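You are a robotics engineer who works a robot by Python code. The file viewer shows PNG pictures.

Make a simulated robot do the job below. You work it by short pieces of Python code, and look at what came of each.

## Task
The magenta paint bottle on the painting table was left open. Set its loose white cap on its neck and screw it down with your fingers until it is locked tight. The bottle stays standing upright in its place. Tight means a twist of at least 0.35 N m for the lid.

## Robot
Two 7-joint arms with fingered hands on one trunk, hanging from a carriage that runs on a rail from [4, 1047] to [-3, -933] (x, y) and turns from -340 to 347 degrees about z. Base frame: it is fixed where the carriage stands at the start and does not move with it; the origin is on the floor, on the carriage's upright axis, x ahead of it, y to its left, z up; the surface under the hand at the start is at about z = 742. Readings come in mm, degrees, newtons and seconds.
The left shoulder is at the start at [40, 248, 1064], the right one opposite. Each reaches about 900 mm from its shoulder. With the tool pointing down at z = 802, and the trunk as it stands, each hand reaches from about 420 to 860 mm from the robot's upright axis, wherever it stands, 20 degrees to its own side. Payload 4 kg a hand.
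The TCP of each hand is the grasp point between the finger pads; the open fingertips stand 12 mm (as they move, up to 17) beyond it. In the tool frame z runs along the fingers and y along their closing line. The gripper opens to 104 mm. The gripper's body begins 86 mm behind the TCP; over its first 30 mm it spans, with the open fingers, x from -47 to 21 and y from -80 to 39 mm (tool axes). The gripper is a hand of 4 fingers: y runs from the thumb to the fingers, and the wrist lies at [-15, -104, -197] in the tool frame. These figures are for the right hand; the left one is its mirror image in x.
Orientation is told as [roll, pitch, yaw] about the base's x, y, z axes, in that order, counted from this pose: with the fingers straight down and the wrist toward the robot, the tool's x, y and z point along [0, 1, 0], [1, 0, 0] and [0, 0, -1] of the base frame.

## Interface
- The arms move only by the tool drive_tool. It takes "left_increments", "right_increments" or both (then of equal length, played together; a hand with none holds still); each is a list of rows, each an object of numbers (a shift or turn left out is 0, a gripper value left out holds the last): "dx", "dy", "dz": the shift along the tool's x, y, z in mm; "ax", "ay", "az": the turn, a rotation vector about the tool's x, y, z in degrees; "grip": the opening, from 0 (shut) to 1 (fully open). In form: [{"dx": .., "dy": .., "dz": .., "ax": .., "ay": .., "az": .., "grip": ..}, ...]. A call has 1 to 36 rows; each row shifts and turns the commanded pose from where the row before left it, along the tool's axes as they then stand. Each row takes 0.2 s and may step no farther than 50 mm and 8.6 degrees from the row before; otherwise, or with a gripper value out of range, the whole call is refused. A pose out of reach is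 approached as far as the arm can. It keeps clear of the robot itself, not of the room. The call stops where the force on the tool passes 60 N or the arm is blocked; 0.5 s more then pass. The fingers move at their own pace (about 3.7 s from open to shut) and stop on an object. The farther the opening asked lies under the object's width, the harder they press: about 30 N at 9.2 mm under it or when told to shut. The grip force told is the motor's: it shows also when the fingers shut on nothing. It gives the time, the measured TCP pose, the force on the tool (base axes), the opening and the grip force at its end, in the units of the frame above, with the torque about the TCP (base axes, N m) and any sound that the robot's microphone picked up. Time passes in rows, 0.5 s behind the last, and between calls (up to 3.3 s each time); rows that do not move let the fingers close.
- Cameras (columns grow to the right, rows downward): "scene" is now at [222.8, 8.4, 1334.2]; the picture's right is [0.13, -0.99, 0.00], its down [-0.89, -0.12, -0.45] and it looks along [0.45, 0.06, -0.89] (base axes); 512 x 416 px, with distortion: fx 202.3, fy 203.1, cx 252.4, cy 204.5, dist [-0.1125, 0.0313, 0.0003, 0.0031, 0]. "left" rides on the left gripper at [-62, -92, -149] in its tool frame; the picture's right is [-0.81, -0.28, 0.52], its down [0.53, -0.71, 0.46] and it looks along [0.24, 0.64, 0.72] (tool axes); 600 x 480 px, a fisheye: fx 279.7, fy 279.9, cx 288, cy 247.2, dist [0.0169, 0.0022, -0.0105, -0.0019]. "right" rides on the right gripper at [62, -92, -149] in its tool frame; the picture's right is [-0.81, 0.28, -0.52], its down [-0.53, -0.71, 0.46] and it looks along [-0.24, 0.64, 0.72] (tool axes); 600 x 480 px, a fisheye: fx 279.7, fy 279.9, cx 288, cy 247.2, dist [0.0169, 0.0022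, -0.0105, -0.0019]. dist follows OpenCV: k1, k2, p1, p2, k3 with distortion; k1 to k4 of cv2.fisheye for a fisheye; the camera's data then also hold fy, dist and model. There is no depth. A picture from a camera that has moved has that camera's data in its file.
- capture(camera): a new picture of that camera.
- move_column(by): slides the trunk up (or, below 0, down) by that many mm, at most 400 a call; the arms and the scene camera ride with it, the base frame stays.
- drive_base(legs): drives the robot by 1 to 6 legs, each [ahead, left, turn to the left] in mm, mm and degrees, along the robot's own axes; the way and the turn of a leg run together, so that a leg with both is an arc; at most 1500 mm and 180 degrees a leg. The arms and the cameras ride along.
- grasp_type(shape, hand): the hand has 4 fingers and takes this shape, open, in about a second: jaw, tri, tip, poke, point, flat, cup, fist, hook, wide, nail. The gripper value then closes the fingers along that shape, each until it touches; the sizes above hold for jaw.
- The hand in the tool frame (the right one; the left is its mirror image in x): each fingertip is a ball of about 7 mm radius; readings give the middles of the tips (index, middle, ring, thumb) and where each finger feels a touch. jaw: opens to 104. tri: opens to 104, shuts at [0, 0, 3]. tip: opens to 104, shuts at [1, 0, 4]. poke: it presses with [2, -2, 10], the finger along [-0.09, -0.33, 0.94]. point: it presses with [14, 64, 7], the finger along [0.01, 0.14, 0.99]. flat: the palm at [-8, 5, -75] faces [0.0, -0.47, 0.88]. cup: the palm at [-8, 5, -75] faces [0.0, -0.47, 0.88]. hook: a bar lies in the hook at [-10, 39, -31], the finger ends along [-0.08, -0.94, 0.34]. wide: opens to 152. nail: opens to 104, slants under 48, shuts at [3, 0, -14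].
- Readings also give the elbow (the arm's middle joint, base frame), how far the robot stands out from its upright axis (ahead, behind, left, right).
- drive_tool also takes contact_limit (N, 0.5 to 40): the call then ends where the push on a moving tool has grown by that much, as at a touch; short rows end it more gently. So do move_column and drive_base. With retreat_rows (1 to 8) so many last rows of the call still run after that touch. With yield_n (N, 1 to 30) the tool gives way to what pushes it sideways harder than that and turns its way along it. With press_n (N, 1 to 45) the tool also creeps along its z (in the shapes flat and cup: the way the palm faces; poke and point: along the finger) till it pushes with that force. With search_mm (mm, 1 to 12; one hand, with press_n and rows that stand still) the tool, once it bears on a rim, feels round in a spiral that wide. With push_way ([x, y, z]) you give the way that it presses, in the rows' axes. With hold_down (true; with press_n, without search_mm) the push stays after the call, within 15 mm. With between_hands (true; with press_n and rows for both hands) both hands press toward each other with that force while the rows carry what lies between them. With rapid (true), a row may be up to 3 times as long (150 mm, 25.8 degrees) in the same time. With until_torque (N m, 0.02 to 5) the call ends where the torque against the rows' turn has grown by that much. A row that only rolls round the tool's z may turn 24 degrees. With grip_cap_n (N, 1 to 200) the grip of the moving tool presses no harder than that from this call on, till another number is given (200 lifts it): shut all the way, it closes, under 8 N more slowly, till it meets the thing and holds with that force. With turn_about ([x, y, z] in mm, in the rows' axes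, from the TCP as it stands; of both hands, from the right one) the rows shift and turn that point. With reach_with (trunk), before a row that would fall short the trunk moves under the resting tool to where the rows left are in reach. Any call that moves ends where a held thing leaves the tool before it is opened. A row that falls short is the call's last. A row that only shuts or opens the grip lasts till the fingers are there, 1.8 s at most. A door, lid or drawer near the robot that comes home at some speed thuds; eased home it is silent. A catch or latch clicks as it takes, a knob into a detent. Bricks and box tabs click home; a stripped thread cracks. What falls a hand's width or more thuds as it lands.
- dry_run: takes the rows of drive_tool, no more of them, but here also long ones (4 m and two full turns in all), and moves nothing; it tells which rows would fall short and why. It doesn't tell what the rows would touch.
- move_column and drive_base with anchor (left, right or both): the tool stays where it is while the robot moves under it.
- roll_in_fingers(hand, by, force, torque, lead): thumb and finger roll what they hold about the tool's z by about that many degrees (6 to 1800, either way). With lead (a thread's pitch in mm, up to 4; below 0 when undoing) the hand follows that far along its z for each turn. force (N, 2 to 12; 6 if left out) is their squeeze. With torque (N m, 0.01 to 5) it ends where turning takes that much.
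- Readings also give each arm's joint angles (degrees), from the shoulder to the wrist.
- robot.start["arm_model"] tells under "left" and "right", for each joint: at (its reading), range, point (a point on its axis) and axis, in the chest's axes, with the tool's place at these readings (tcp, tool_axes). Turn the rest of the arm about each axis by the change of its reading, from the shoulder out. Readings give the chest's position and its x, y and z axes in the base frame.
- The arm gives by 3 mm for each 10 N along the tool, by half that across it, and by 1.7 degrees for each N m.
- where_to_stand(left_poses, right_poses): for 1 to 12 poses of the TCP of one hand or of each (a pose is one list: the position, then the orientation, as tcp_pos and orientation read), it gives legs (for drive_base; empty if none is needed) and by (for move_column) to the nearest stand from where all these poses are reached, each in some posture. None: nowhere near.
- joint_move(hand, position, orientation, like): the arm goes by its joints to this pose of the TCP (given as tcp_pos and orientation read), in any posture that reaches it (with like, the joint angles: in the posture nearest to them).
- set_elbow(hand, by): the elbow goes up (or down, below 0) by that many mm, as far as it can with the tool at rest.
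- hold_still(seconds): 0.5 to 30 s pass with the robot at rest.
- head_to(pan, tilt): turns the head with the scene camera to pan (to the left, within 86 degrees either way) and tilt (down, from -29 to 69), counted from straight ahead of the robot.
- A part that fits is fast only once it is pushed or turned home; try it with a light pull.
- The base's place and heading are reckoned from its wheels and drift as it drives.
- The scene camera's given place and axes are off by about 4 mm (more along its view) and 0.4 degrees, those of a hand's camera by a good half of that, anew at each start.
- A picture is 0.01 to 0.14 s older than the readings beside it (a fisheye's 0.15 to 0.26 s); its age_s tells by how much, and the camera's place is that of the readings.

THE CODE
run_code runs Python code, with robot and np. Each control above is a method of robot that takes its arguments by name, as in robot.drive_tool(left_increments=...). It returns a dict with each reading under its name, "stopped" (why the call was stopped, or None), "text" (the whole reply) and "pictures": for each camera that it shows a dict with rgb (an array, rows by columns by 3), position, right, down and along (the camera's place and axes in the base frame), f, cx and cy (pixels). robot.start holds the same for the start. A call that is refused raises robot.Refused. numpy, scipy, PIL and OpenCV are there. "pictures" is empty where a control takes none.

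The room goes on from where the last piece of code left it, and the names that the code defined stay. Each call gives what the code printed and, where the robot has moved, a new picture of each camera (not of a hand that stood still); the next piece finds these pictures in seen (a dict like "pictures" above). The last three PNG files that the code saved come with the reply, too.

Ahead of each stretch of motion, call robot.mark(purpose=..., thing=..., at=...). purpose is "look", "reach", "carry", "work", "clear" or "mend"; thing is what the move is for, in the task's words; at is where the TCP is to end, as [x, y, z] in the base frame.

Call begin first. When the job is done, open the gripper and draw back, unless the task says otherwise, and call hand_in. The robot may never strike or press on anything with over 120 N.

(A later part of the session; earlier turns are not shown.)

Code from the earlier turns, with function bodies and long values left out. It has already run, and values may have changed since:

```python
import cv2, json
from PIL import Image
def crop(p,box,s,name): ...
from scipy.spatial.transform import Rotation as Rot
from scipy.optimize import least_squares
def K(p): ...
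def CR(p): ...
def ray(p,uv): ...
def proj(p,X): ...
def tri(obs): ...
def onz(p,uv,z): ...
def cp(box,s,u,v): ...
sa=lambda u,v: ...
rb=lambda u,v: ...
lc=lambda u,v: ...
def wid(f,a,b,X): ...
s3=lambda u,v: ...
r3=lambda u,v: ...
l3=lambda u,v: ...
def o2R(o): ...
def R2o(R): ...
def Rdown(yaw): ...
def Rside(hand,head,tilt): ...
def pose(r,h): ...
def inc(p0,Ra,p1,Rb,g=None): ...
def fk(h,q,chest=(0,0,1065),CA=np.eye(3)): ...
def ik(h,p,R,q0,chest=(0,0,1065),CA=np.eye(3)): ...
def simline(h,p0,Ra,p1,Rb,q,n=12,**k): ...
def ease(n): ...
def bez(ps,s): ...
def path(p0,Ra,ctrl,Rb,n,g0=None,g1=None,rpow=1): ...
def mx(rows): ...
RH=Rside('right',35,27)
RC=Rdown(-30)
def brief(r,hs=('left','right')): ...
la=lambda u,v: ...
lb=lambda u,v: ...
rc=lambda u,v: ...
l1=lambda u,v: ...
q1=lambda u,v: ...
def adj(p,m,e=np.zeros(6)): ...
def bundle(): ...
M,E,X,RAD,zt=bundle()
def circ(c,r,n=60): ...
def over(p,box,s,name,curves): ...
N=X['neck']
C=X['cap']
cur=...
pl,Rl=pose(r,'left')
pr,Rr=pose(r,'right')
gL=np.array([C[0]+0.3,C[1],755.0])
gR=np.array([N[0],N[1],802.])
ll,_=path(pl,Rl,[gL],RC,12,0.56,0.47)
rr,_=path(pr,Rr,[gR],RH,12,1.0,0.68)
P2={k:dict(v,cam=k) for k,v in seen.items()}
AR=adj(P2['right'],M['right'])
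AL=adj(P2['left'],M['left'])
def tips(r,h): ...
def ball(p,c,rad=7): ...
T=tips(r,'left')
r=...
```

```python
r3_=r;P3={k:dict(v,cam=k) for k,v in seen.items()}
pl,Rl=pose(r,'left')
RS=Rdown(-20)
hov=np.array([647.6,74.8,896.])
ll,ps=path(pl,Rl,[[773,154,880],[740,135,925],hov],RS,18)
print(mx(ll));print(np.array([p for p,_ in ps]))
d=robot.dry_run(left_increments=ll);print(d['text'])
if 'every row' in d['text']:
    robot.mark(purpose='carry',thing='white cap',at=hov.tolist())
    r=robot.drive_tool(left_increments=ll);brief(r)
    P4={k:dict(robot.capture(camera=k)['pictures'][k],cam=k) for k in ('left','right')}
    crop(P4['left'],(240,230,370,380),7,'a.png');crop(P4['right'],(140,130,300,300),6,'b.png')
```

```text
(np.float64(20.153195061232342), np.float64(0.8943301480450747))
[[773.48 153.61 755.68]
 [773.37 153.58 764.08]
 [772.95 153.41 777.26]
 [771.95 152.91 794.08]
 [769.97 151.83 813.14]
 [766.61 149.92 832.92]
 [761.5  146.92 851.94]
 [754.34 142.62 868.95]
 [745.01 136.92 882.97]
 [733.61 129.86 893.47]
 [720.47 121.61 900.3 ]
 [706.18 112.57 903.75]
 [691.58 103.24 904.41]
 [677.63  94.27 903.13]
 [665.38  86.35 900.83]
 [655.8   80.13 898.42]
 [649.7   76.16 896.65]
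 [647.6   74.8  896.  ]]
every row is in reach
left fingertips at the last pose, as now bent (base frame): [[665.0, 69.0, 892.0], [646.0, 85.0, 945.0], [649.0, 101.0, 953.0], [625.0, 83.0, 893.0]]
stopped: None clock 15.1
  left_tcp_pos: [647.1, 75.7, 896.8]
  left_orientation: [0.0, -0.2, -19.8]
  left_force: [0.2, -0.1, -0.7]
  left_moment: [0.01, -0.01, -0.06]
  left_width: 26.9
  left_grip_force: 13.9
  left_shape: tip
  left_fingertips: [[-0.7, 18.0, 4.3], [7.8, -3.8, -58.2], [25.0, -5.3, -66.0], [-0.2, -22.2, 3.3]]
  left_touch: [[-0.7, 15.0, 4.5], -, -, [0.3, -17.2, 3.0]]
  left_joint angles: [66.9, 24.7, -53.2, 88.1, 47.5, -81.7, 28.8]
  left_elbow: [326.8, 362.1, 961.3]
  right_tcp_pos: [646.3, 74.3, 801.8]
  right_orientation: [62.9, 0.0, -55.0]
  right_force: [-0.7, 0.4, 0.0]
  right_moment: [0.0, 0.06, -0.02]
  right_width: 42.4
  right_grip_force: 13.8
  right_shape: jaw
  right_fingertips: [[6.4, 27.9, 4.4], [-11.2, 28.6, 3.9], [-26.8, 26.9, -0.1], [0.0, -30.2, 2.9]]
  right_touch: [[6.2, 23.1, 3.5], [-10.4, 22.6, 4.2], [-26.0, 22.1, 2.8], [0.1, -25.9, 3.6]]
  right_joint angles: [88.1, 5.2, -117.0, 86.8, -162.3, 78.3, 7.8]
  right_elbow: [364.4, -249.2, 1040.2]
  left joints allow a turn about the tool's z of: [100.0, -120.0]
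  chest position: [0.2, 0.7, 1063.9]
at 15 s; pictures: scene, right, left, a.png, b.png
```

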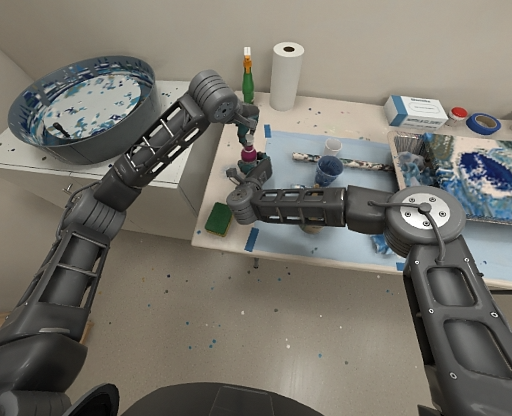

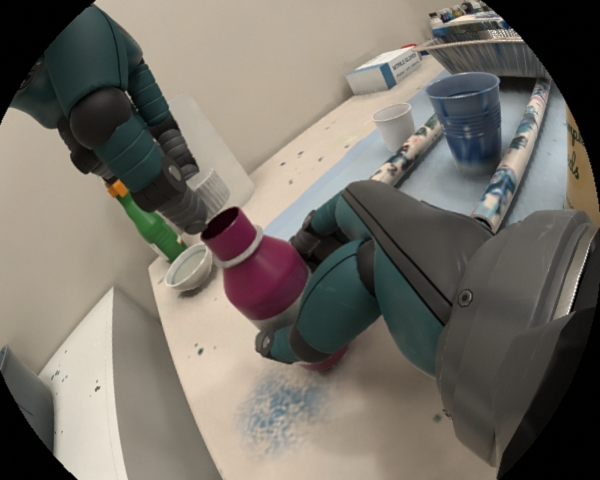

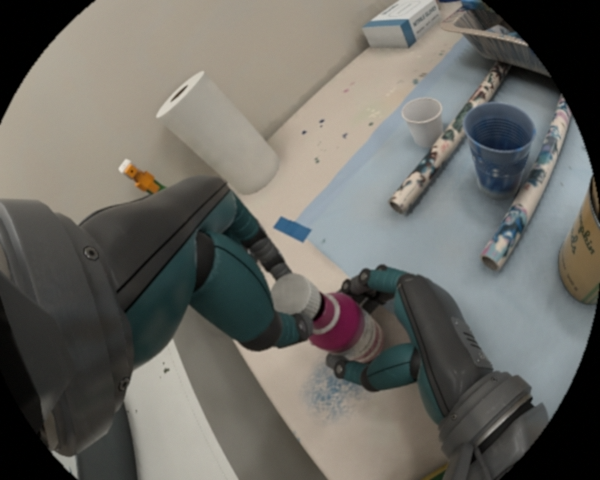

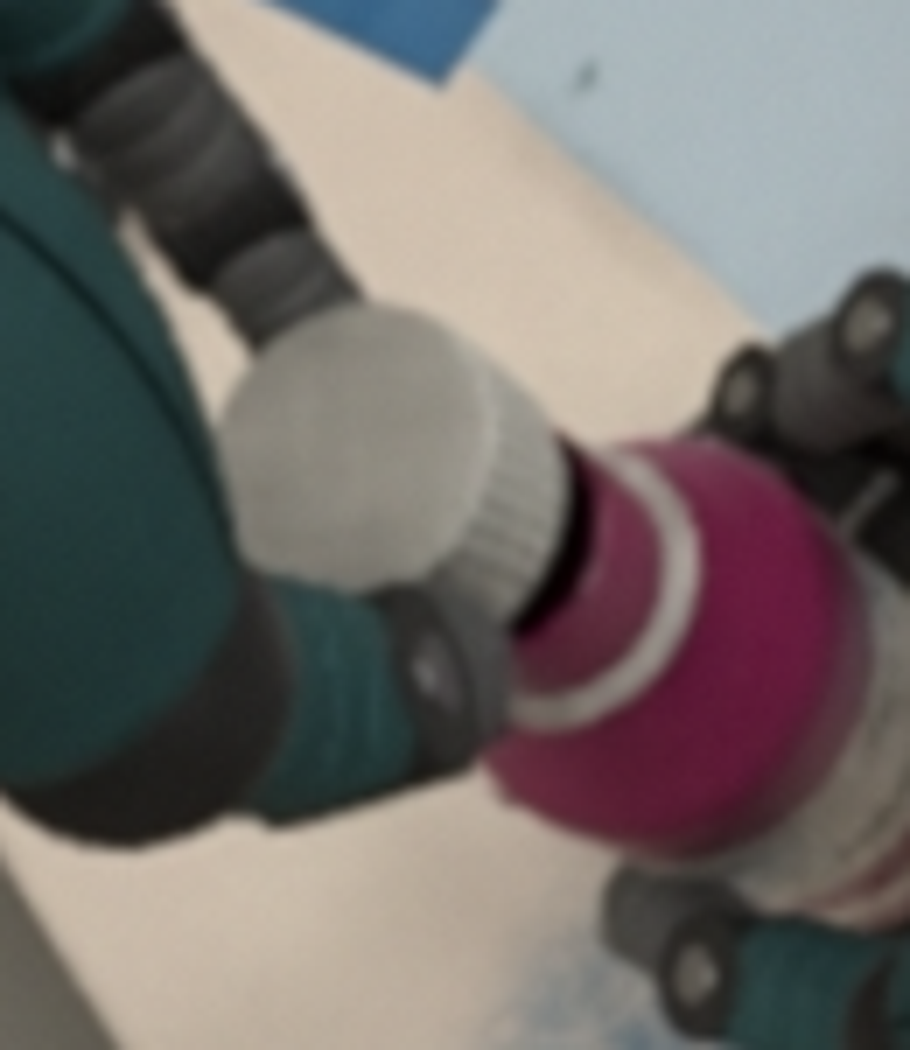

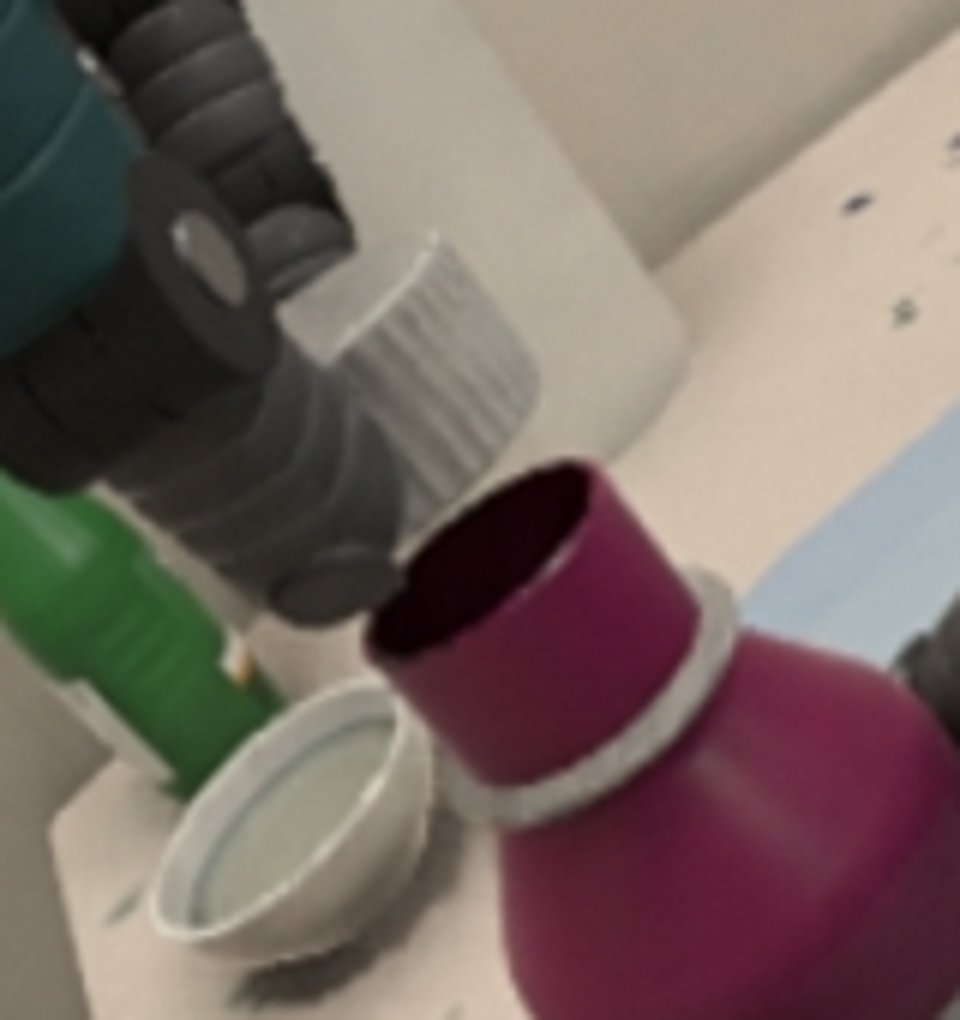

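```python
r4=r
AL=adj(P4['left'],M['left']);AR=adj(P4['right'],M['right'])
a4=lambda u,v:(AL,cp((240,230),7,u,v));b4=lambda u,v:(AR,cp((140,130),6,u,v))
def circ3(c,tilt,dz,rad,n=240):
    R=Rot.from_rotvec(np.radians([tilt[0],tilt[1],0])).as_matrix();return np.array(c)+(circ([0,0,dz],rad,n))@R.T
def cdist(p,uv,curve):
    U=proj(p,curve);a=U[:-1];b=U[1:];d=b-a;t=np.clip(((uv-a)*d).sum(1)/(d*d).sum(1),0,1);e=uv-(a+t[:,None]*d)
    i=np.argmin((e*e).sum(1));return (d[i,0]*e[i,1]-d[i,1]*e[i,0])/np.linalg.norm(d[i])
def fit(c0,feat,tp=3):
    def f(x): return np.r_[[cdist(p,np.array(uv),circ3(x[:3],x[3:5],dz,rad))/.4 for dz,rad,o in feat for p,uv in o],x[3:5]/tp]
    s=least_squares(f,np.r_[c0,0,0],loss='soft_l1');return s.x,s.fun
capf=[(0,16.4,[a4(*a) for a in [(228,410),(262,352),(320,313),(380,302),(440,320),(483,375),(492,440),(470,520),(425,575)]]+[b4(*a) for a in [(437,236),(415,283),(375,325),(335,355),(370,250),(300,293)]]),
      (-14,16.5,[a4(*a) for a in [(565,460),(570,510),(552,570),(520,615)]]+[b4(*a) for a in [(540,385),(520,435),(480,480),(430,520)]])]
neckf=[(0,13.4,[b4(*a) for a in [(580,457),(603,490),(580,548),(520,602),(450,648),(390,667),(363,640),(450,515),(520,472)]]+[a4(*a) for a in [(597,500),(590,565),(550,622)]]),
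       (-15.5,16.8,[a4(*a) for a in [(660,468),(695,525),(695,600),(660,670),(600,718),(540,728)]]+[b4(*a) for a in [(733,600),(715,675),(650,745),(570,800),(490,818)]])]
xc,e=fit([647,75,899],capf,10);print(xc,e)
xn,e=fit(N,neckf,1);print(xn,e)
cv=[circ3(xc[:3],xc[3:],0,16.4,50),circ3(xc[:3],xc[3:],-14,16.5,50),circ3(xn[:3],xn[3:],0,13.4,50),circ3(xn[:3],xn[3:],-15.5,16.8,50)]
over(AL,(240,230,370,380),7,'a.png',cv);over(AR,(140,130,300,300),6,'b.png',cv)
```

```text
[648.19  75.11 897.99  -3.78   0.88] [-0.12  1.67  0.63 -0.33 -0.04  0.27 -0.18 -1.   -3.14 -1.8   1.1  -0.18 -3.49 -1.08  2.67 -0.57  1.83  2.54  2.31 -0.27  3.79  2.98  0.06 -0.38
  0.09]
[645.97  74.01 873.38  -0.5   -0.14] [-1.37 -1.42  1.92 -0.41 -1.09 -0.54  1.15  1.58  0.05 -0.54 -2.21 -4.27  2.82  3.57  2.78  1.58  0.57 -1.74 -2.17  2.88  1.91  1.86  0.04 -0.5
 -0.14]
at 15 s; pictures: a.png, b.png
```

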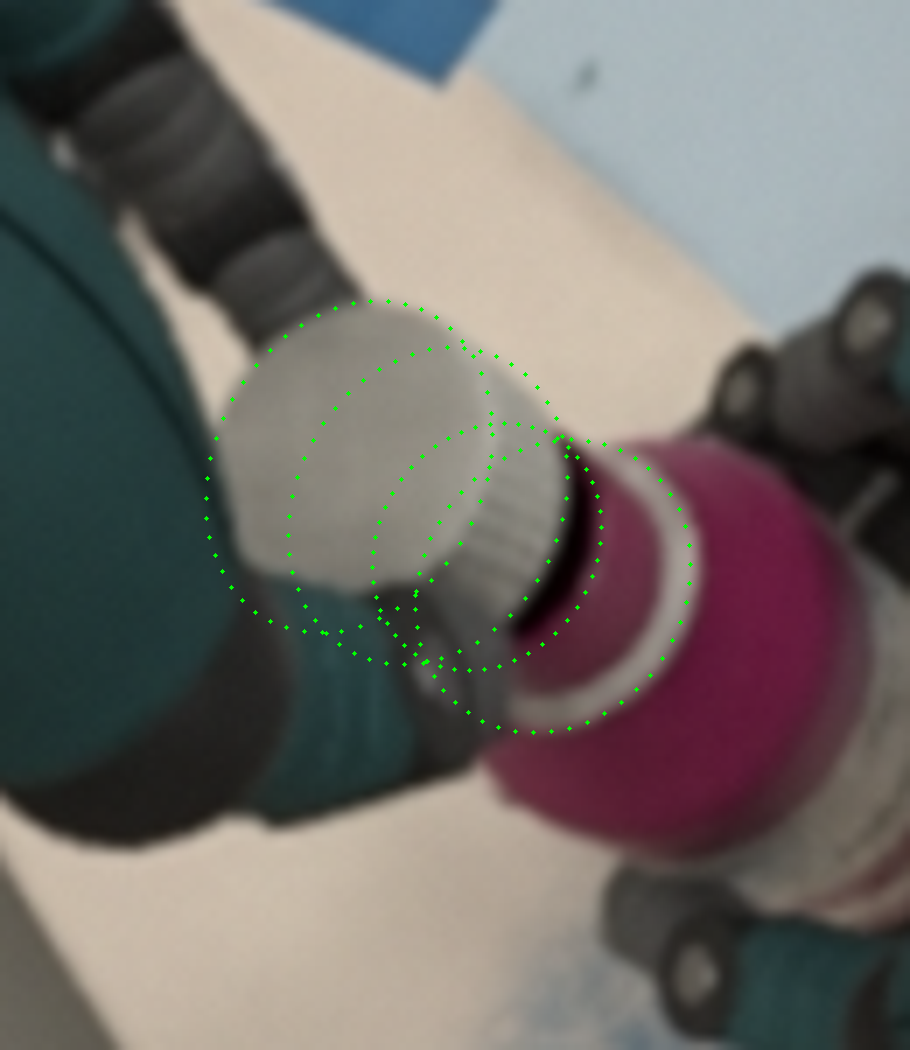

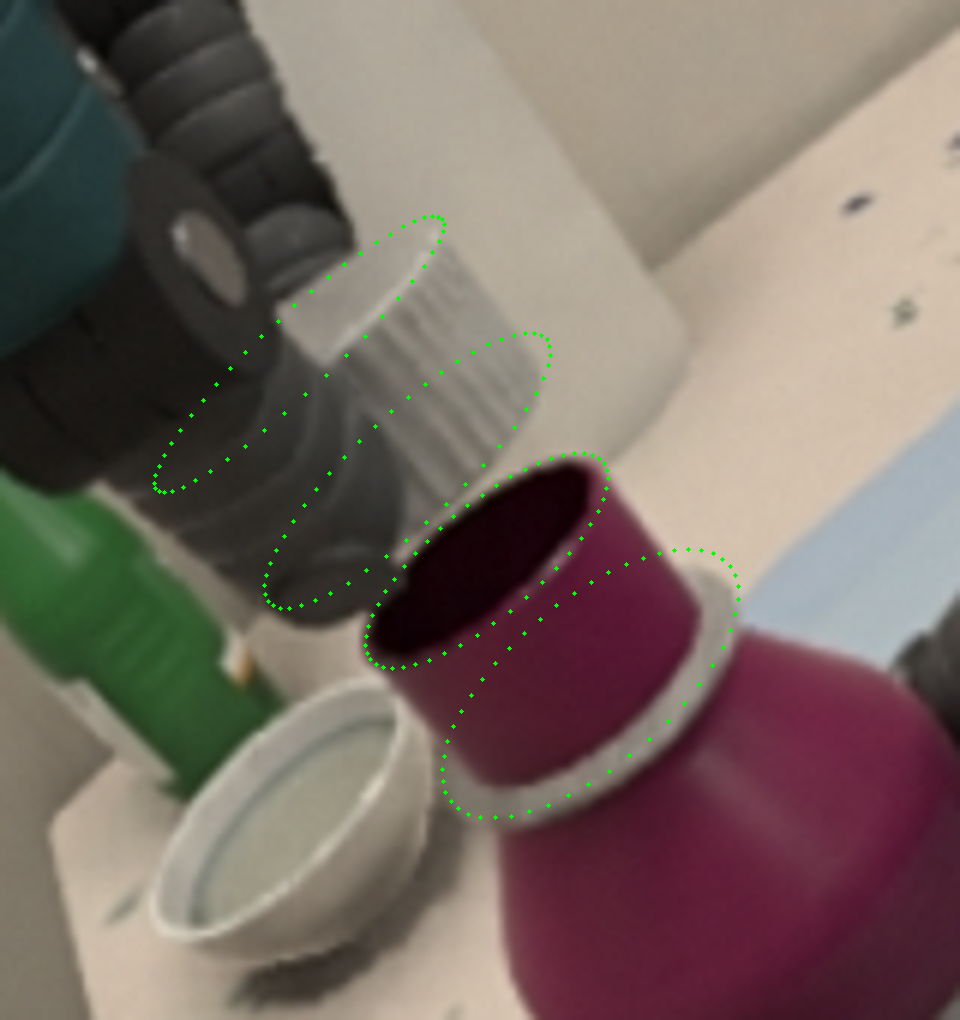

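```python
def big(p,box,s):
    a=p['rgb'][box[1]:box[3],box[0]:box[2]].astype(float);a=(a-np.percentile(a,2))/(np.percentile(a,98)-np.percentile(a,2))
    return cv2.resize((np.clip(a,0,1)*255).astype(np.uint8),None,fx=s,fy=s,interpolation=cv2.INTER_CUBIC)
bx=(265,267,327,329)
im=np.hstack([big(p['left'],bx,9) for p in (P2,P3,P4)])
im[::45,::3]=(255,0,0)
for k in range(3): im[::3,k*558:(k+1)*558:45]=(255,0,0)
Image.fromarray(im).save('a.png')
for dr in (0,-.3,-.6,-.9):
    xc,e=fit([647,75,899],[(a,b+dr,c) for a,b,c in capf],5);xn,e2=fit(N,[(a,b+dr,c) for a,b,c in neckf],1)
    print(dr,xc,(e**2).sum().round(),xn,(e2**2).sum().round())
avg=np.mean([robot.capture(camera='right')['pictures']['right']['rgb'].astype(float) for _ in range(4)],0)
def rect(p,img,c,f=1800,n=800):
    z=np.array(c)-p['position'];z/=np.linalg.norm(z);x=np.cross(z,[0,0,1]);x/=np.linalg.norm(x);y=np.cross(z,x)
    u,v=np.meshgrid(np.arange(n)-n/2,np.arange(n)-n/2);D=z+u[...,None]/f*x+v[...,None]/f*y
    U=proj(p,p['position']+100*D.reshape(-1,3)).reshape(n,n,2).astype(np.float32)
    return cv2.remap(img.astype(np.uint8),U[...,0],U[...,1],cv2.INTER_CUBIC)
o=rect(AR,avg,[646.2,74.3,878]);o[::4,::50]=(0,255,0);o[::50,::4]=(0,255,0);Image.fromarray(o).save('b.png')
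```

```text
0 [648.18  75.11 898.    -3.7    0.87] 79.0 [645.97  74.01 873.38  -0.5   -0.14] 91.0
-0.3 [648.16  74.79 898.08  -3.6    0.31] 90.0 [645.4   74.09 873.54  -0.82  -0.54] 107.0
-0.6 [648.09  74.48 898.15  -3.68  -0.19] 110.0 [644.85  74.09 873.65  -1.33  -0.94] 131.0
-0.9 [647.99  74.16 898.18  -4.    -0.58] 136.0 [644.3   74.02 873.81  -1.61  -1.39] 171.0
at 15 s; pictures: a.png, b.png
```

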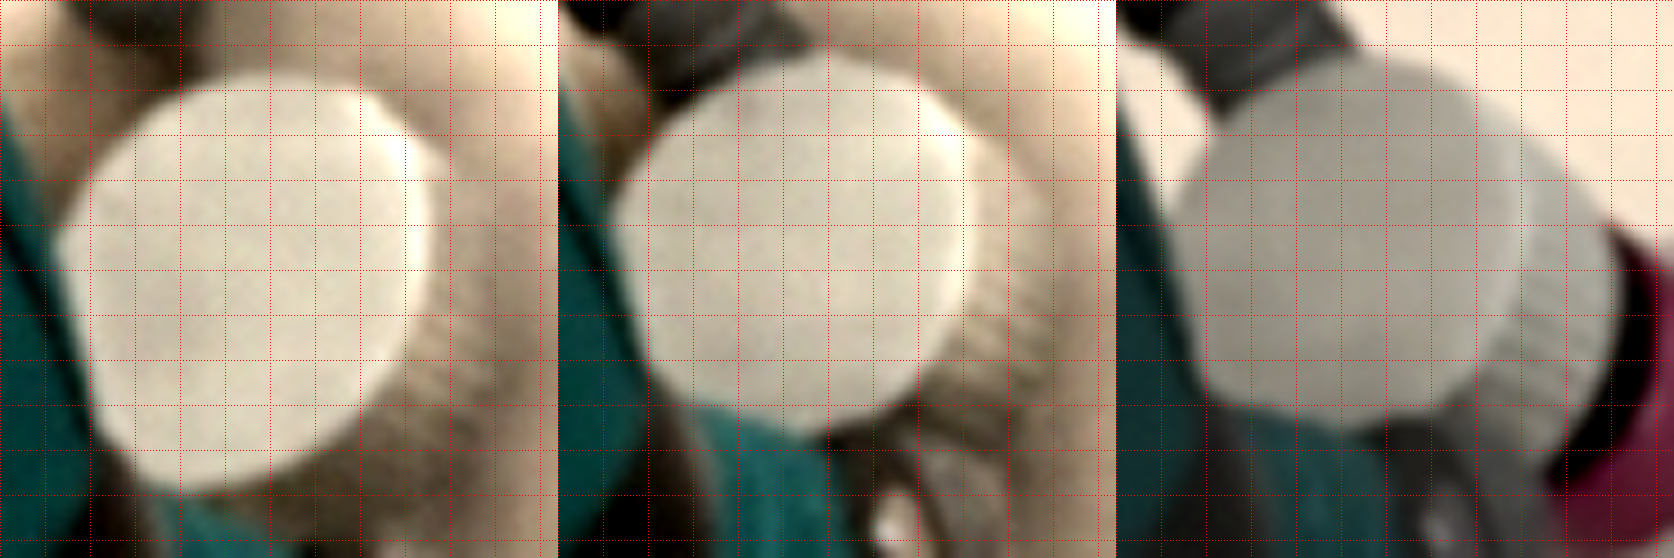

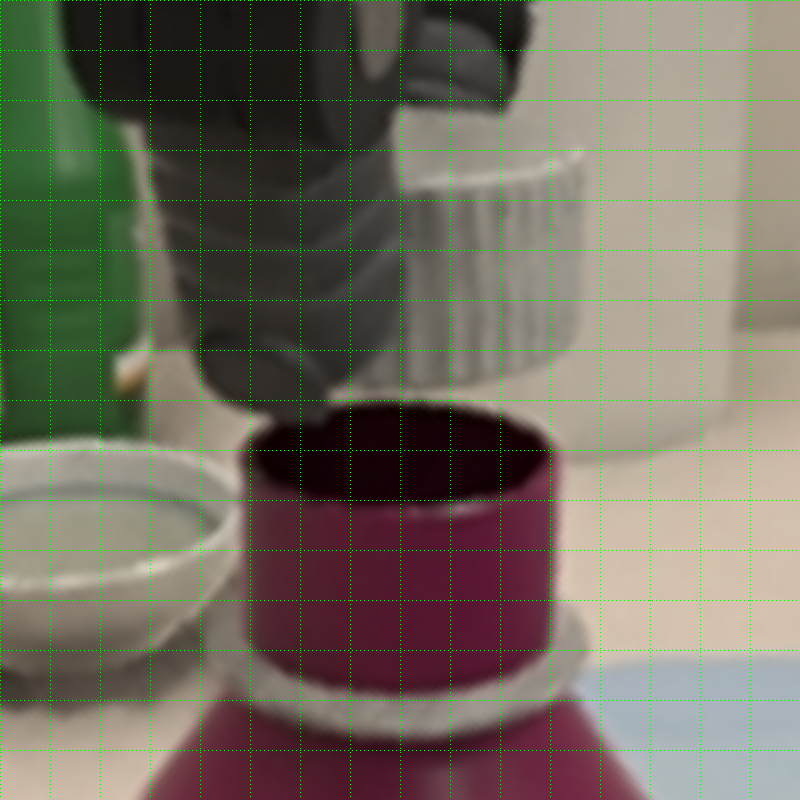

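```python
pl,Rl=pose(r,'left')
way=[pl+[-0.8,-0.7,-2],pl+[-1.5,-1.4,-5],pl+[-1.5,-1.4,-7.5]]+[pl+[-1.5,-1.4,-z] for z in np.arange(9,24.1,1.5)]
ll=[];p=pl
for w in way: ll.append(inc(p,Rl,w,Rl));p=w
robot.mark(purpose='carry',thing='white cap',at=[645.6,74.3,877])
r=robot.drive_tool(left_increments=ll,contact_limit=3);brief(r)
def look(name='b.png',c=[646.2,74.3,872]):
    ps=[robot.capture(camera='right')['pictures']['right'] for _ in range(4)]
    A=adj(ps[0],M['right']);o=rect(A,np.mean([p['rgb'].astype(float) for p in ps],0),c);o[::6,::50]=(0,255,0);o[::50,::6]=(0,255,0);Image.fromarray(o).save(name);return A
AR=look()
crop(robot.capture(camera='left')['pictures']['left'],(240,230,370,380),6,'a.png')
```

```text
stopped: stopped in row 14 (left hand): the force on the tool changed by as much as was asked; the commanded pose now lies on the row's line, as far along as the tool got clock 18.5
  left_tcp_pos: [645.8, 75.4, 876.0]
  left_orientation: [0.0, -0.2, -19.8]
  left_force: [-0.4, 0.1, 1.1]
  left_moment: [-0.03, -0.07, 0.01]
  left_width: 25.2
  left_grip_force: 14.1
  left_shape: tip
  left_fingertips: [[-0.7, 18.0, 4.3], [7.8, -3.8, -58.2], [24.6, -3.7, -65.8], [1.6, -21.8, 3.6]]
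  left_touch: [[0.0, 14.9, 3.7], -, -, [1.0, -17.3, 2.9]]
  left_joint angles: [64.9, 25.1, -53.7, 88.5, 46.3, -80.0, 29.1]
  left_elbow: [323.7, 361.1, 955.0]
  right_tcp_pos: [647.9, 74.3, 802.7]
  right_orientation: [62.9, 0.0, -55.0]
  right_force: [0.6, 0.1, -0.2]
  right_moment: [-0.01, 0.01, -0.02]
  right_width: 42.0
  right_grip_force: 13.9
  right_shape: jaw
  right_fingertips: [[6.4, 27.9, 4.4], [-11.2, 28.6, 3.9], [-27.0, 26.7, 0.9], [0.0, -30.2, 2.9]]
  right_touch: [[5.0, 24.0, 4.4], [-11.4, 22.8, 3.4], [-26.4, 21.8, 2.7], [0.4, -25.7, 3.3]]
  right_joint angles: [88.2, 5.1, -117.0, 86.8, -162.3, 78.3, 7.7]
  right_elbow: [364.4, -249.2, 1040.2]
  left joints allow a turn about the tool's z of: [100.0, -120.0]
  chest position: [0.3, 0.7, 1063.9]
  stopped in row 14 (left hand): the force on the tool changed by as much as was asked; the commanded pose now lies on the row's line, as far along as the tool got
at 18 s; pictures: scene, left, b.png, a.png
```

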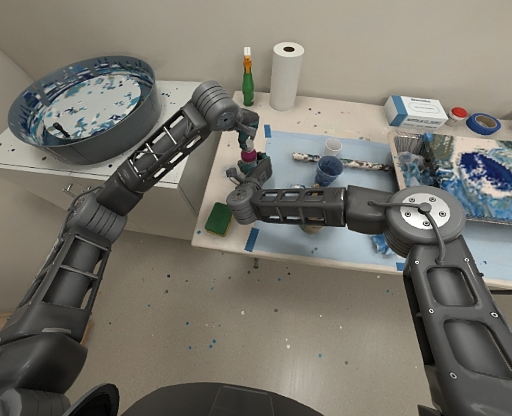

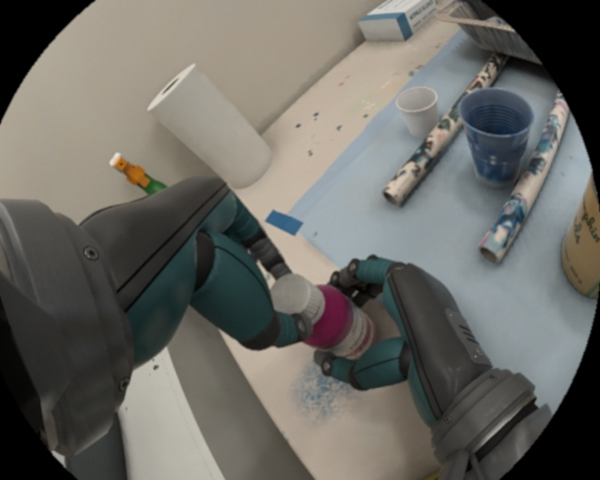

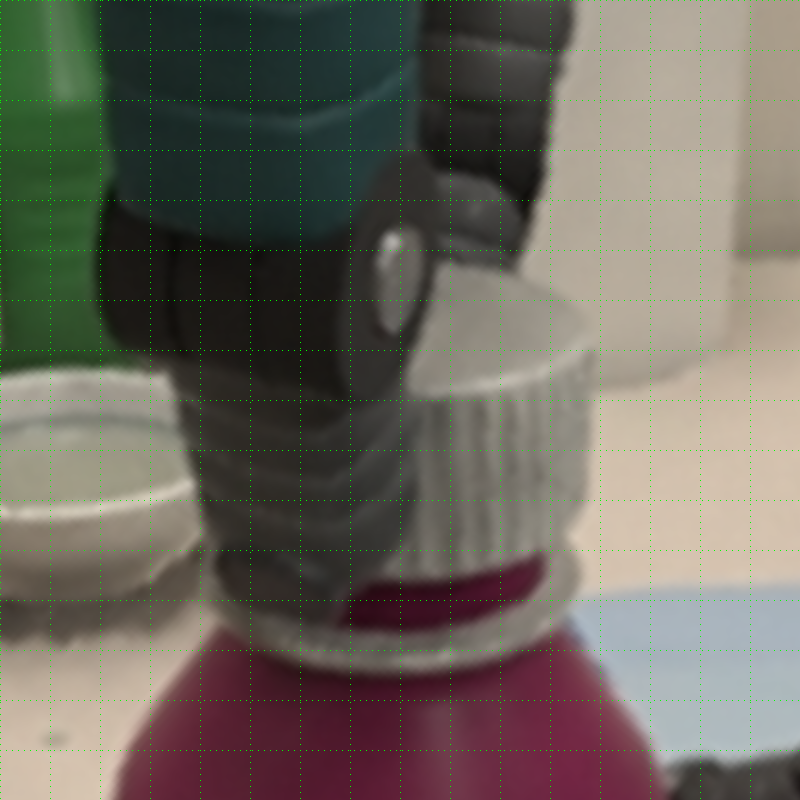

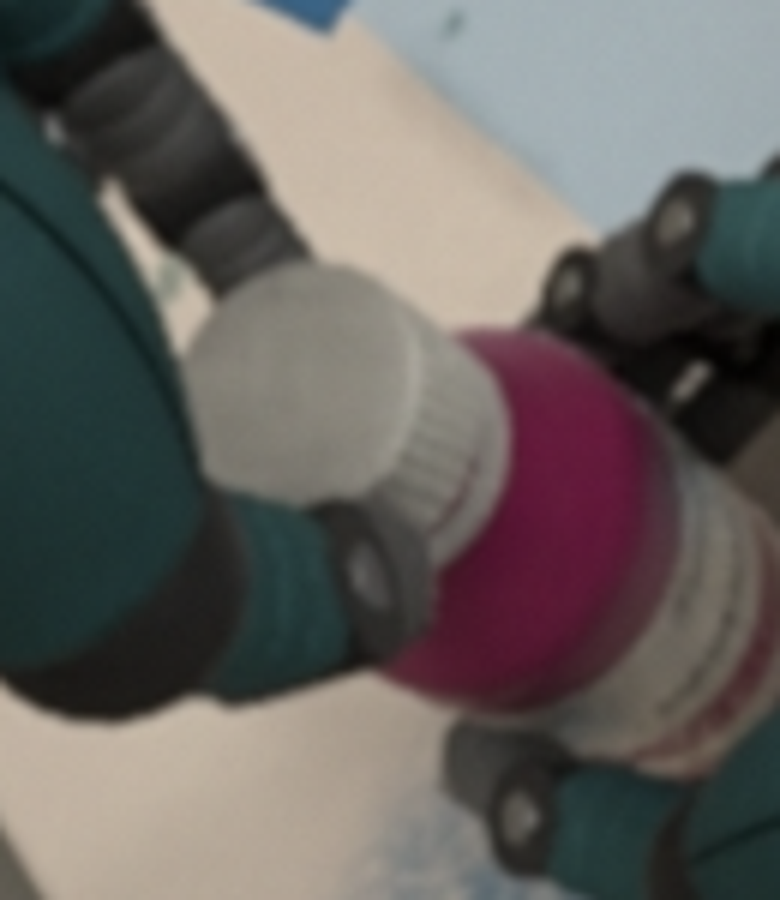

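```python
robot.mark(purpose='work',thing='white cap',at=[645.8,75,873])
r=robot.drive_tool(left_increments=[{'dz':0.5,'grip':0.0}],right_increments=[{'grip':0.0}],grip_cap_n=28);brief(r)
r=robot.roll_in_fingers(hand='left',by=540,force=8,torque=0.5,lead=3);brief(r)
AR=look()
```

```text
stopped: None clock 19.1
  left_tcp_pos: [645.6, 74.5, 874.9]
  left_orientation: [-0.1, -0.3, -19.8]
  left_force: [2.2, -0.3, 1.5]
  left_moment: [-0.04, -0.04, -0.05]
  left_width: 24.4
  left_grip_force: 27.9
  left_shape: tip
  left_fingertips: [[-0.8, 19.3, 4.7], [7.8, -3.8, -58.2], [24.6, -3.7, -65.8], [2.3, -21.0, 3.4]]
  left_touch: [[-1.4, 14.9, 4.4], -, -, [1.6, -16.1, 1.9]]
  left_joint angles: [64.8, 25.1, -53.7, 88.7, 46.2, -80.0, 29.3]
  left_elbow: [321.9, 365.1, 950.9]
  right_tcp_pos: [647.7, 74.3, 802.4]
  right_orientation: [62.9, 0.0, -55.0]
  right_force: [-1.0, -0.3, 0.0]
  right_moment: [-0.08, -0.04, 0.06]
  right_width: 38.8
  right_grip_force: 27.9
  right_shape: jaw
  right_fingertips: [[6.5, 26.8, 3.9], [-10.1, 28.6, 4.4], [-27.0, 26.8, 0.4], [0.2, -30.3, 2.6]]
  right_touch: [[5.4, 22.6, 2.7], [-10.4, 24.8, 4.6], [-25.9, 21.8, 2.0], [-0.4, -25.9, 3.2]]
  right_joint angles: [88.2, 5.1, -117.0, 86.8, -162.3, 78.3, 7.7]
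  right_elbow: [364.4, -249.2, 1040.2]
  left joints allow a turn about the tool's z of: [100.0, -120.0]
  right joints allow a turn about the tool's z of: [310.0, -30.0]
  chest position: [0.3, 0.7, 1063.9]
stopped: None clock 45.4
  left_tcp_pos: [645.1, 73.3, 874.1]
  left_orientation: [-0.1, -0.2, -19.8]
  left_force: [-0.1, -0.7, 0.2]
  left_moment: [0.0, -0.03, 0.02]
  left_width: 34.5
  left_grip_force: 0.0
  left_shape: tip
  left_fingertips: [[-3.0, 24.5, 4.1], [8.5, -3.1, -51.2], [24.5, -5.0, -59.0], [4.6, -24.0, 2.7]]
  left_joint angles: [64.7, 25.1, -53.8, 88.7, 46.2, -79.9, 29.2]
  left_elbow: [321.0, 362.0, 950.8]
  right_tcp_pos: [648.7, 75.3, 805.1]
  right_orientation: [63.1, -0.2, -54.9]
  right_force: [0.0, -0.4, 5.8]
  right_moment: [-0.09, -0.03, 0.06]
  right_width: 37.0
  right_grip_force: 27.9
  right_shape: jaw
  right_fingertips: [[5.1, 26.3, 4.2], [-9.4, 29.1, 4.2], [-26.1, 25.4, -0.3], [0.5, -28.9, 2.9]]
  right_touch: [[4.0, 23.4, 3.2], [-9.7, 24.2, 4.0], [-25.2, 20.7, 1.7], [1.4, -24.3, 2.0]]
  right_joint angles: [88.3, 5.2, -116.9, 86.9, -162.3, 78.3, 7.7]
  right_elbow: [365.9, -248.3, 1038.4]
  chest position: [0.7, 0.7, 1063.9]
  fingers rolled: 555.0
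  strokes: 13
at 45 s; pictures: scene, right, left, b.png
```

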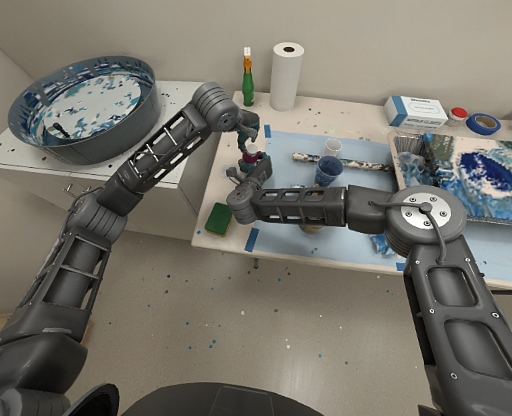

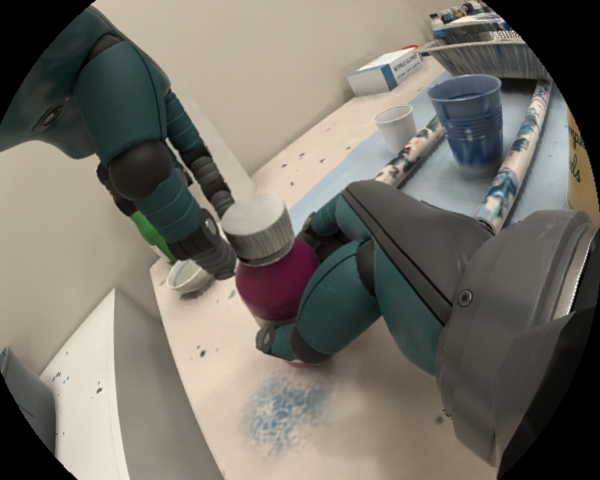

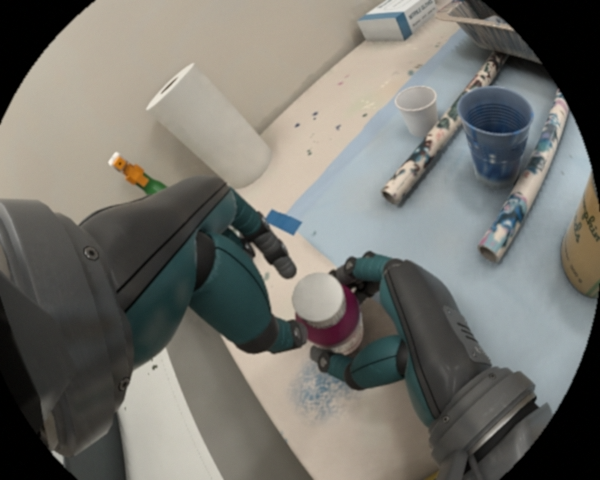

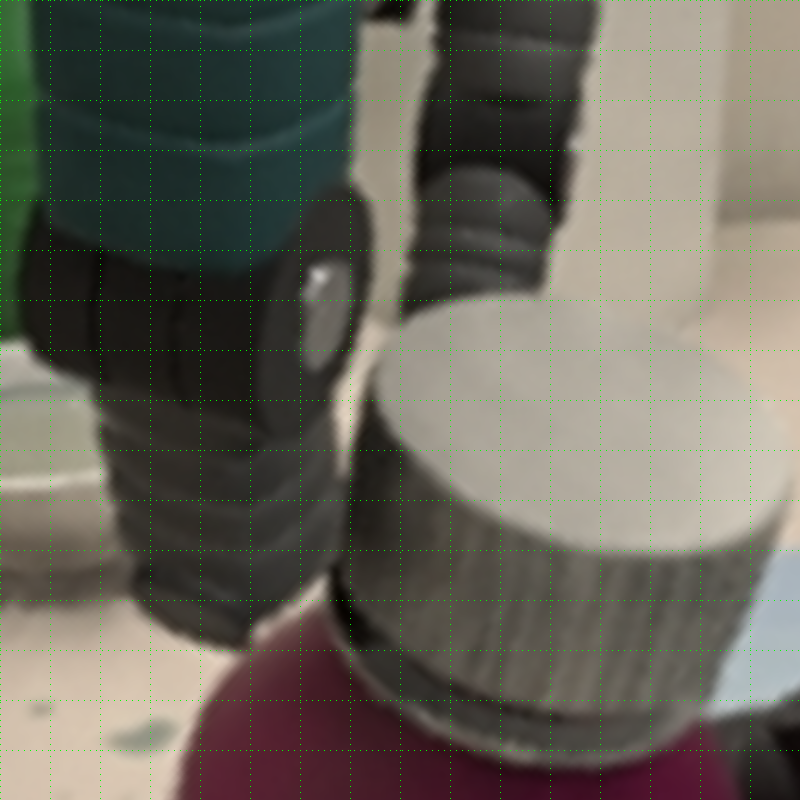

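```python
r5=r;print(r['text'])
def cap_(k,n=4):
    ps=[robot.capture(camera=k)['pictures'][k] for _ in range(n)]
    p=dict(ps[0],cam=k);p['rgb']=np.mean([q['rgb'].astype(float) for q in ps],0).round().astype(np.uint8);return adj(p,M[k])
AL,AR,AS=cap_('left'),cap_('right'),cap_('scene')
crop(AL,(260,240,400,390),7,'a.png');crop(AR,(190,180,350,385),6,'b.png');crop(AS,(225,130,280,195),14,'c.png')
```

```text
clock: 45.4
left_tcp_pos: [645.1, 73.3, 874.1]
left_orientation: [-0.1, -0.2, -19.8]
left_force: [-0.1, -0.7, 0.2]
left_moment: [0.0, -0.03, 0.02]
left_width: 34.5
left_grip_force: 0.0
left_shape: tip
left_fingertips: [[-3.0, 24.5, 4.1], [8.5, -3.1, -51.2], [24.5, -5.0, -59.0], [4.6, -24.0, 2.7]]
left_joint angles: [64.7, 25.1, -53.8, 88.7, 46.2, -79.9, 29.2]
left_elbow: [321.0, 362.0, 950.8]
right_tcp_pos: [648.7, 75.3, 805.1]
right_orientation: [63.1, -0.2, -54.9]
right_force: [0.0, -0.4, 5.8]
right_moment: [-0.09, -0.03, 0.06]
right_width: 37.0
right_grip_force: 27.9
right_shape: jaw
right_fingertips: [[5.1, 26.3, 4.2], [-9.4, 29.1, 4.2], [-26.1, 25.4, -0.3], [0.5, -28.9, 2.9]]
right_touch: [[4.0, 23.4, 3.2], [-9.7, 24.2, 4.0], [-25.2, 20.7, 1.7], [1.4, -24.3, 2.0]]
right_joint angles: [88.3, 5.2, -116.9, 86.9, -162.3, 78.3, 7.7]
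right_elbow: [365.9, -248.3, 1038.4]
trunk travel left (down, up): [-346.0, 417.0]
robot x, y, heading: [0.1, -0.9, 0.1]
stands out: [694.0, 94.0, 445.0, 321.0]
chest position: [0.7, 0.7, 1063.9]
chest axes: [[1.0, 0.0, 0.0005], [0.0, 1.0, 0.0], [-0.0005, 0.0, 1.0]]
head pan, tilt: [7.7, 63.3]
fingers rolled: 555.0
strokes: 13
at 45 s; pictures: a.png, b.png, c.png
```

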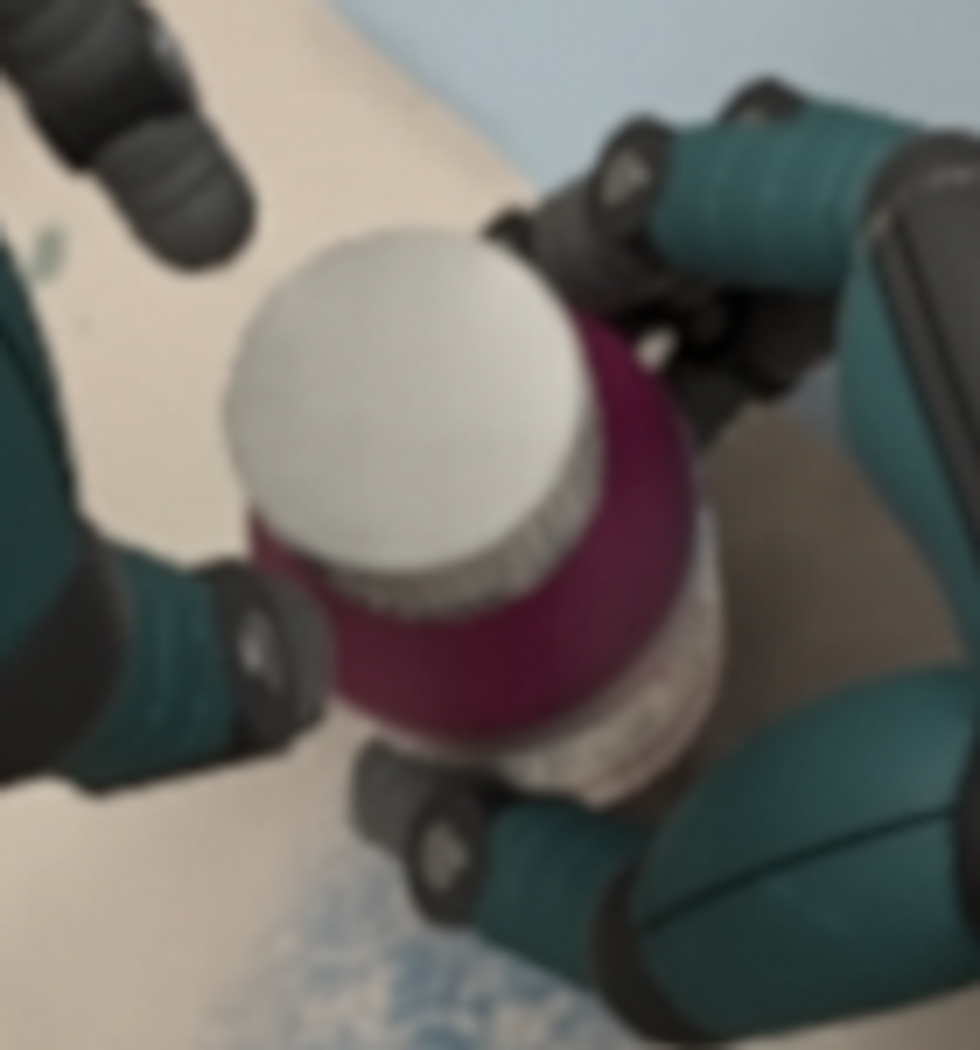

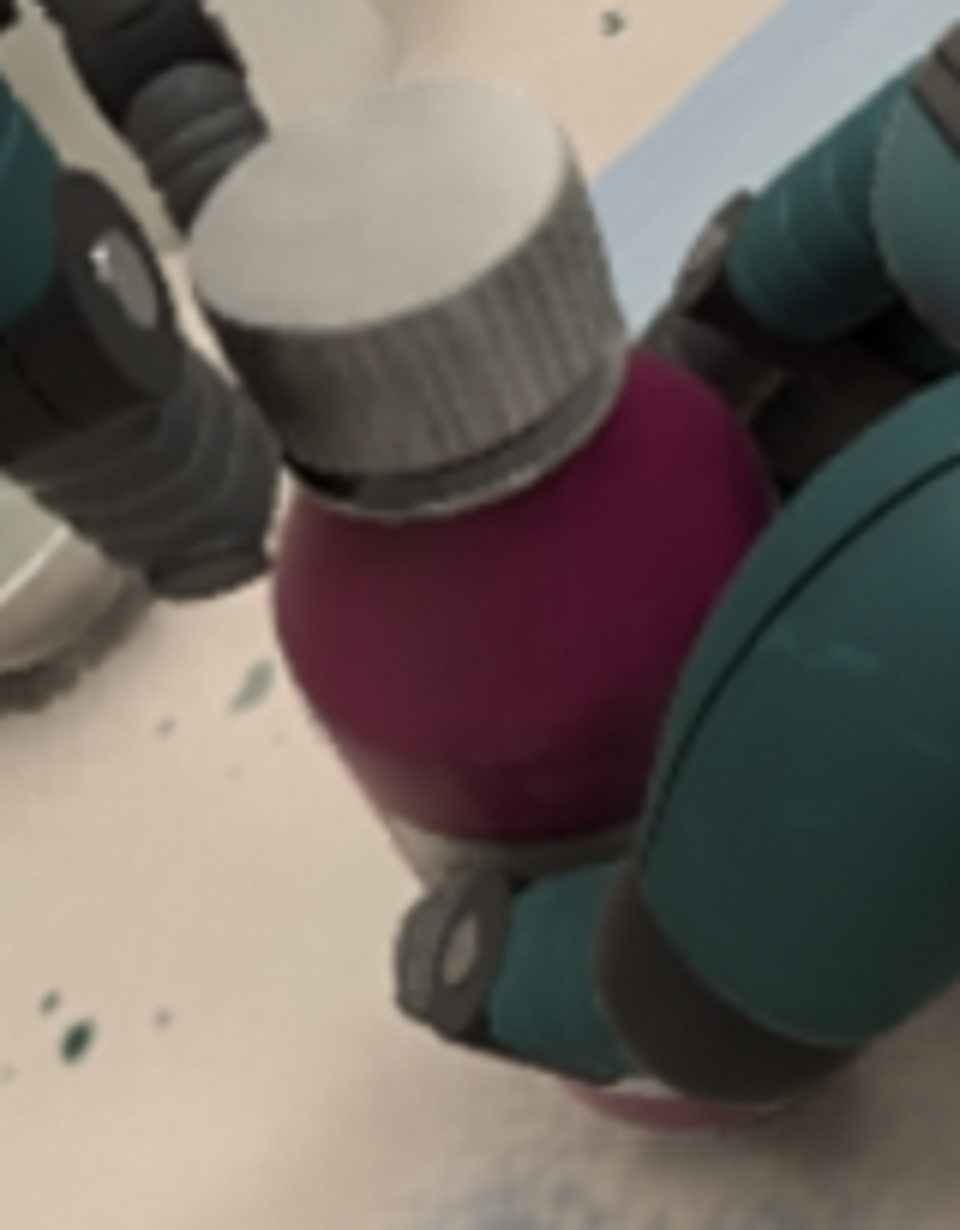

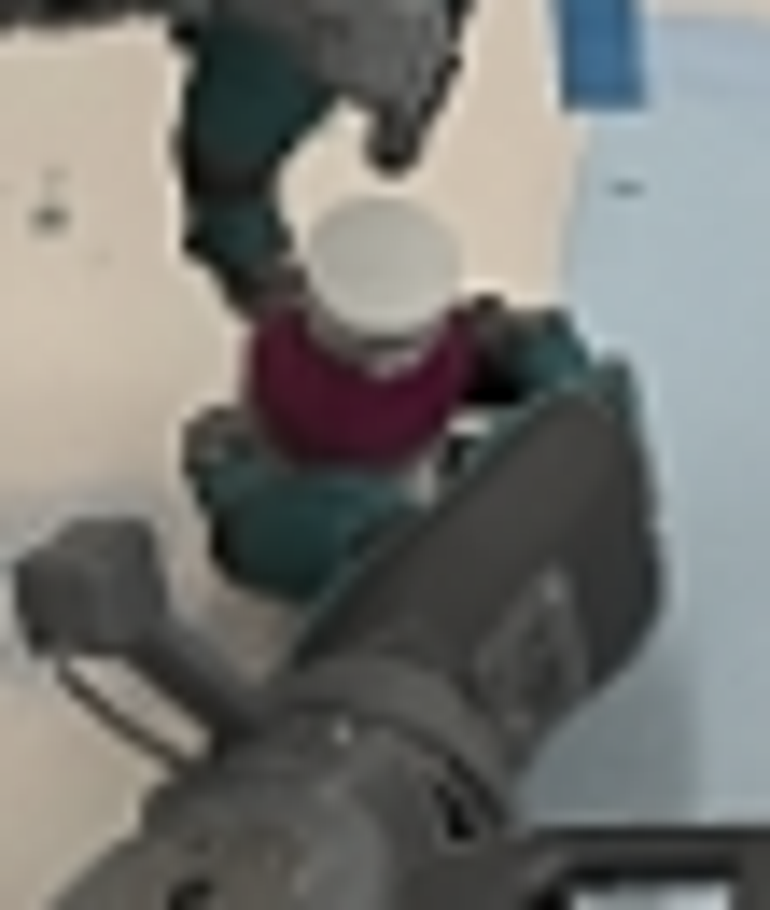

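```python
a5=lambda u,v:(AL,cp((260,240),7,u,v));b5=lambda u,v:(AR,cp((190,180),6,u,v))
top=[a5(*a) for a in [(226,410),(250,320),(320,255),(420,226),(500,245),(565,310),(582,390),(555,480),(480,555),(390,573),(300,550),(245,485)]]+[b5(*a) for a in [(188,260),(215,195),(280,135),(380,92),(470,80),(540,105),(565,155),(535,220),(450,295),(340,330),(240,318)]]
feat=[(0,16.3,top),(-14,16.3,[b5(*a) for a in [(300,455),(370,478),(460,462),(540,420),(605,360)]]),
      (-133,24.5,[b5(*a) for a in [(580,1100),(660,1128),(740,1124)]])]
x5,e=fit([632,62,875],feat[:2],50);print(x5,e)
x5b,e=fit(x5[:3],feat,50);print(x5b,e)
def model(x): return [circ3(x[:3],x[3:],dz,rad,50) for dz,rad in ((0,16.3),(-14,16.3),(-18,16.8),(-41,25),(-134,24.5))]
print([c.mean(0) for c in model(x5b)])
over(AL,(260,240,400,390),7,'a.png',model(x5b));over(AR,(190,180,350,385),6,'b.png',model(x5b))
```

```text
[629.04  61.61 876.76  10.9  -12.46] [-3.76 -2.06 -1.52  1.14  2.64  2.54  0.87 -0.45  0.05 -2.03 -2.09 -4.28  3.63  1.84  1.87  0.86  0.2  -4.69 -9.6  -8.09 -1.73  0.34  0.36  2.79
  5.48  3.69  1.3   1.12  0.22 -0.25]
[629.24  61.48 876.56   9.86 -13.23] [-3.36 -2.31 -2.35  0.07  1.73  2.06  0.74 -0.34  0.3  -1.61 -1.44 -3.59  4.72  2.46  1.56 -0.18 -1.04 -5.65 -9.96 -9.02 -3.34 -1.31 -0.21  3.73
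  5.57  3.34  0.92  0.82  0.09 -1.22  0.05  0.2  -0.26]
[array([629.56,  61.47, 876.64]), array([632.74,  63.85, 863.22]), array([633.67,  64.52, 859.38]), array([639.06,  68.43, 837.37]), array([660.24,  84.21, 748.2 ])]
at 45 s; pictures: a.png, b.png
```

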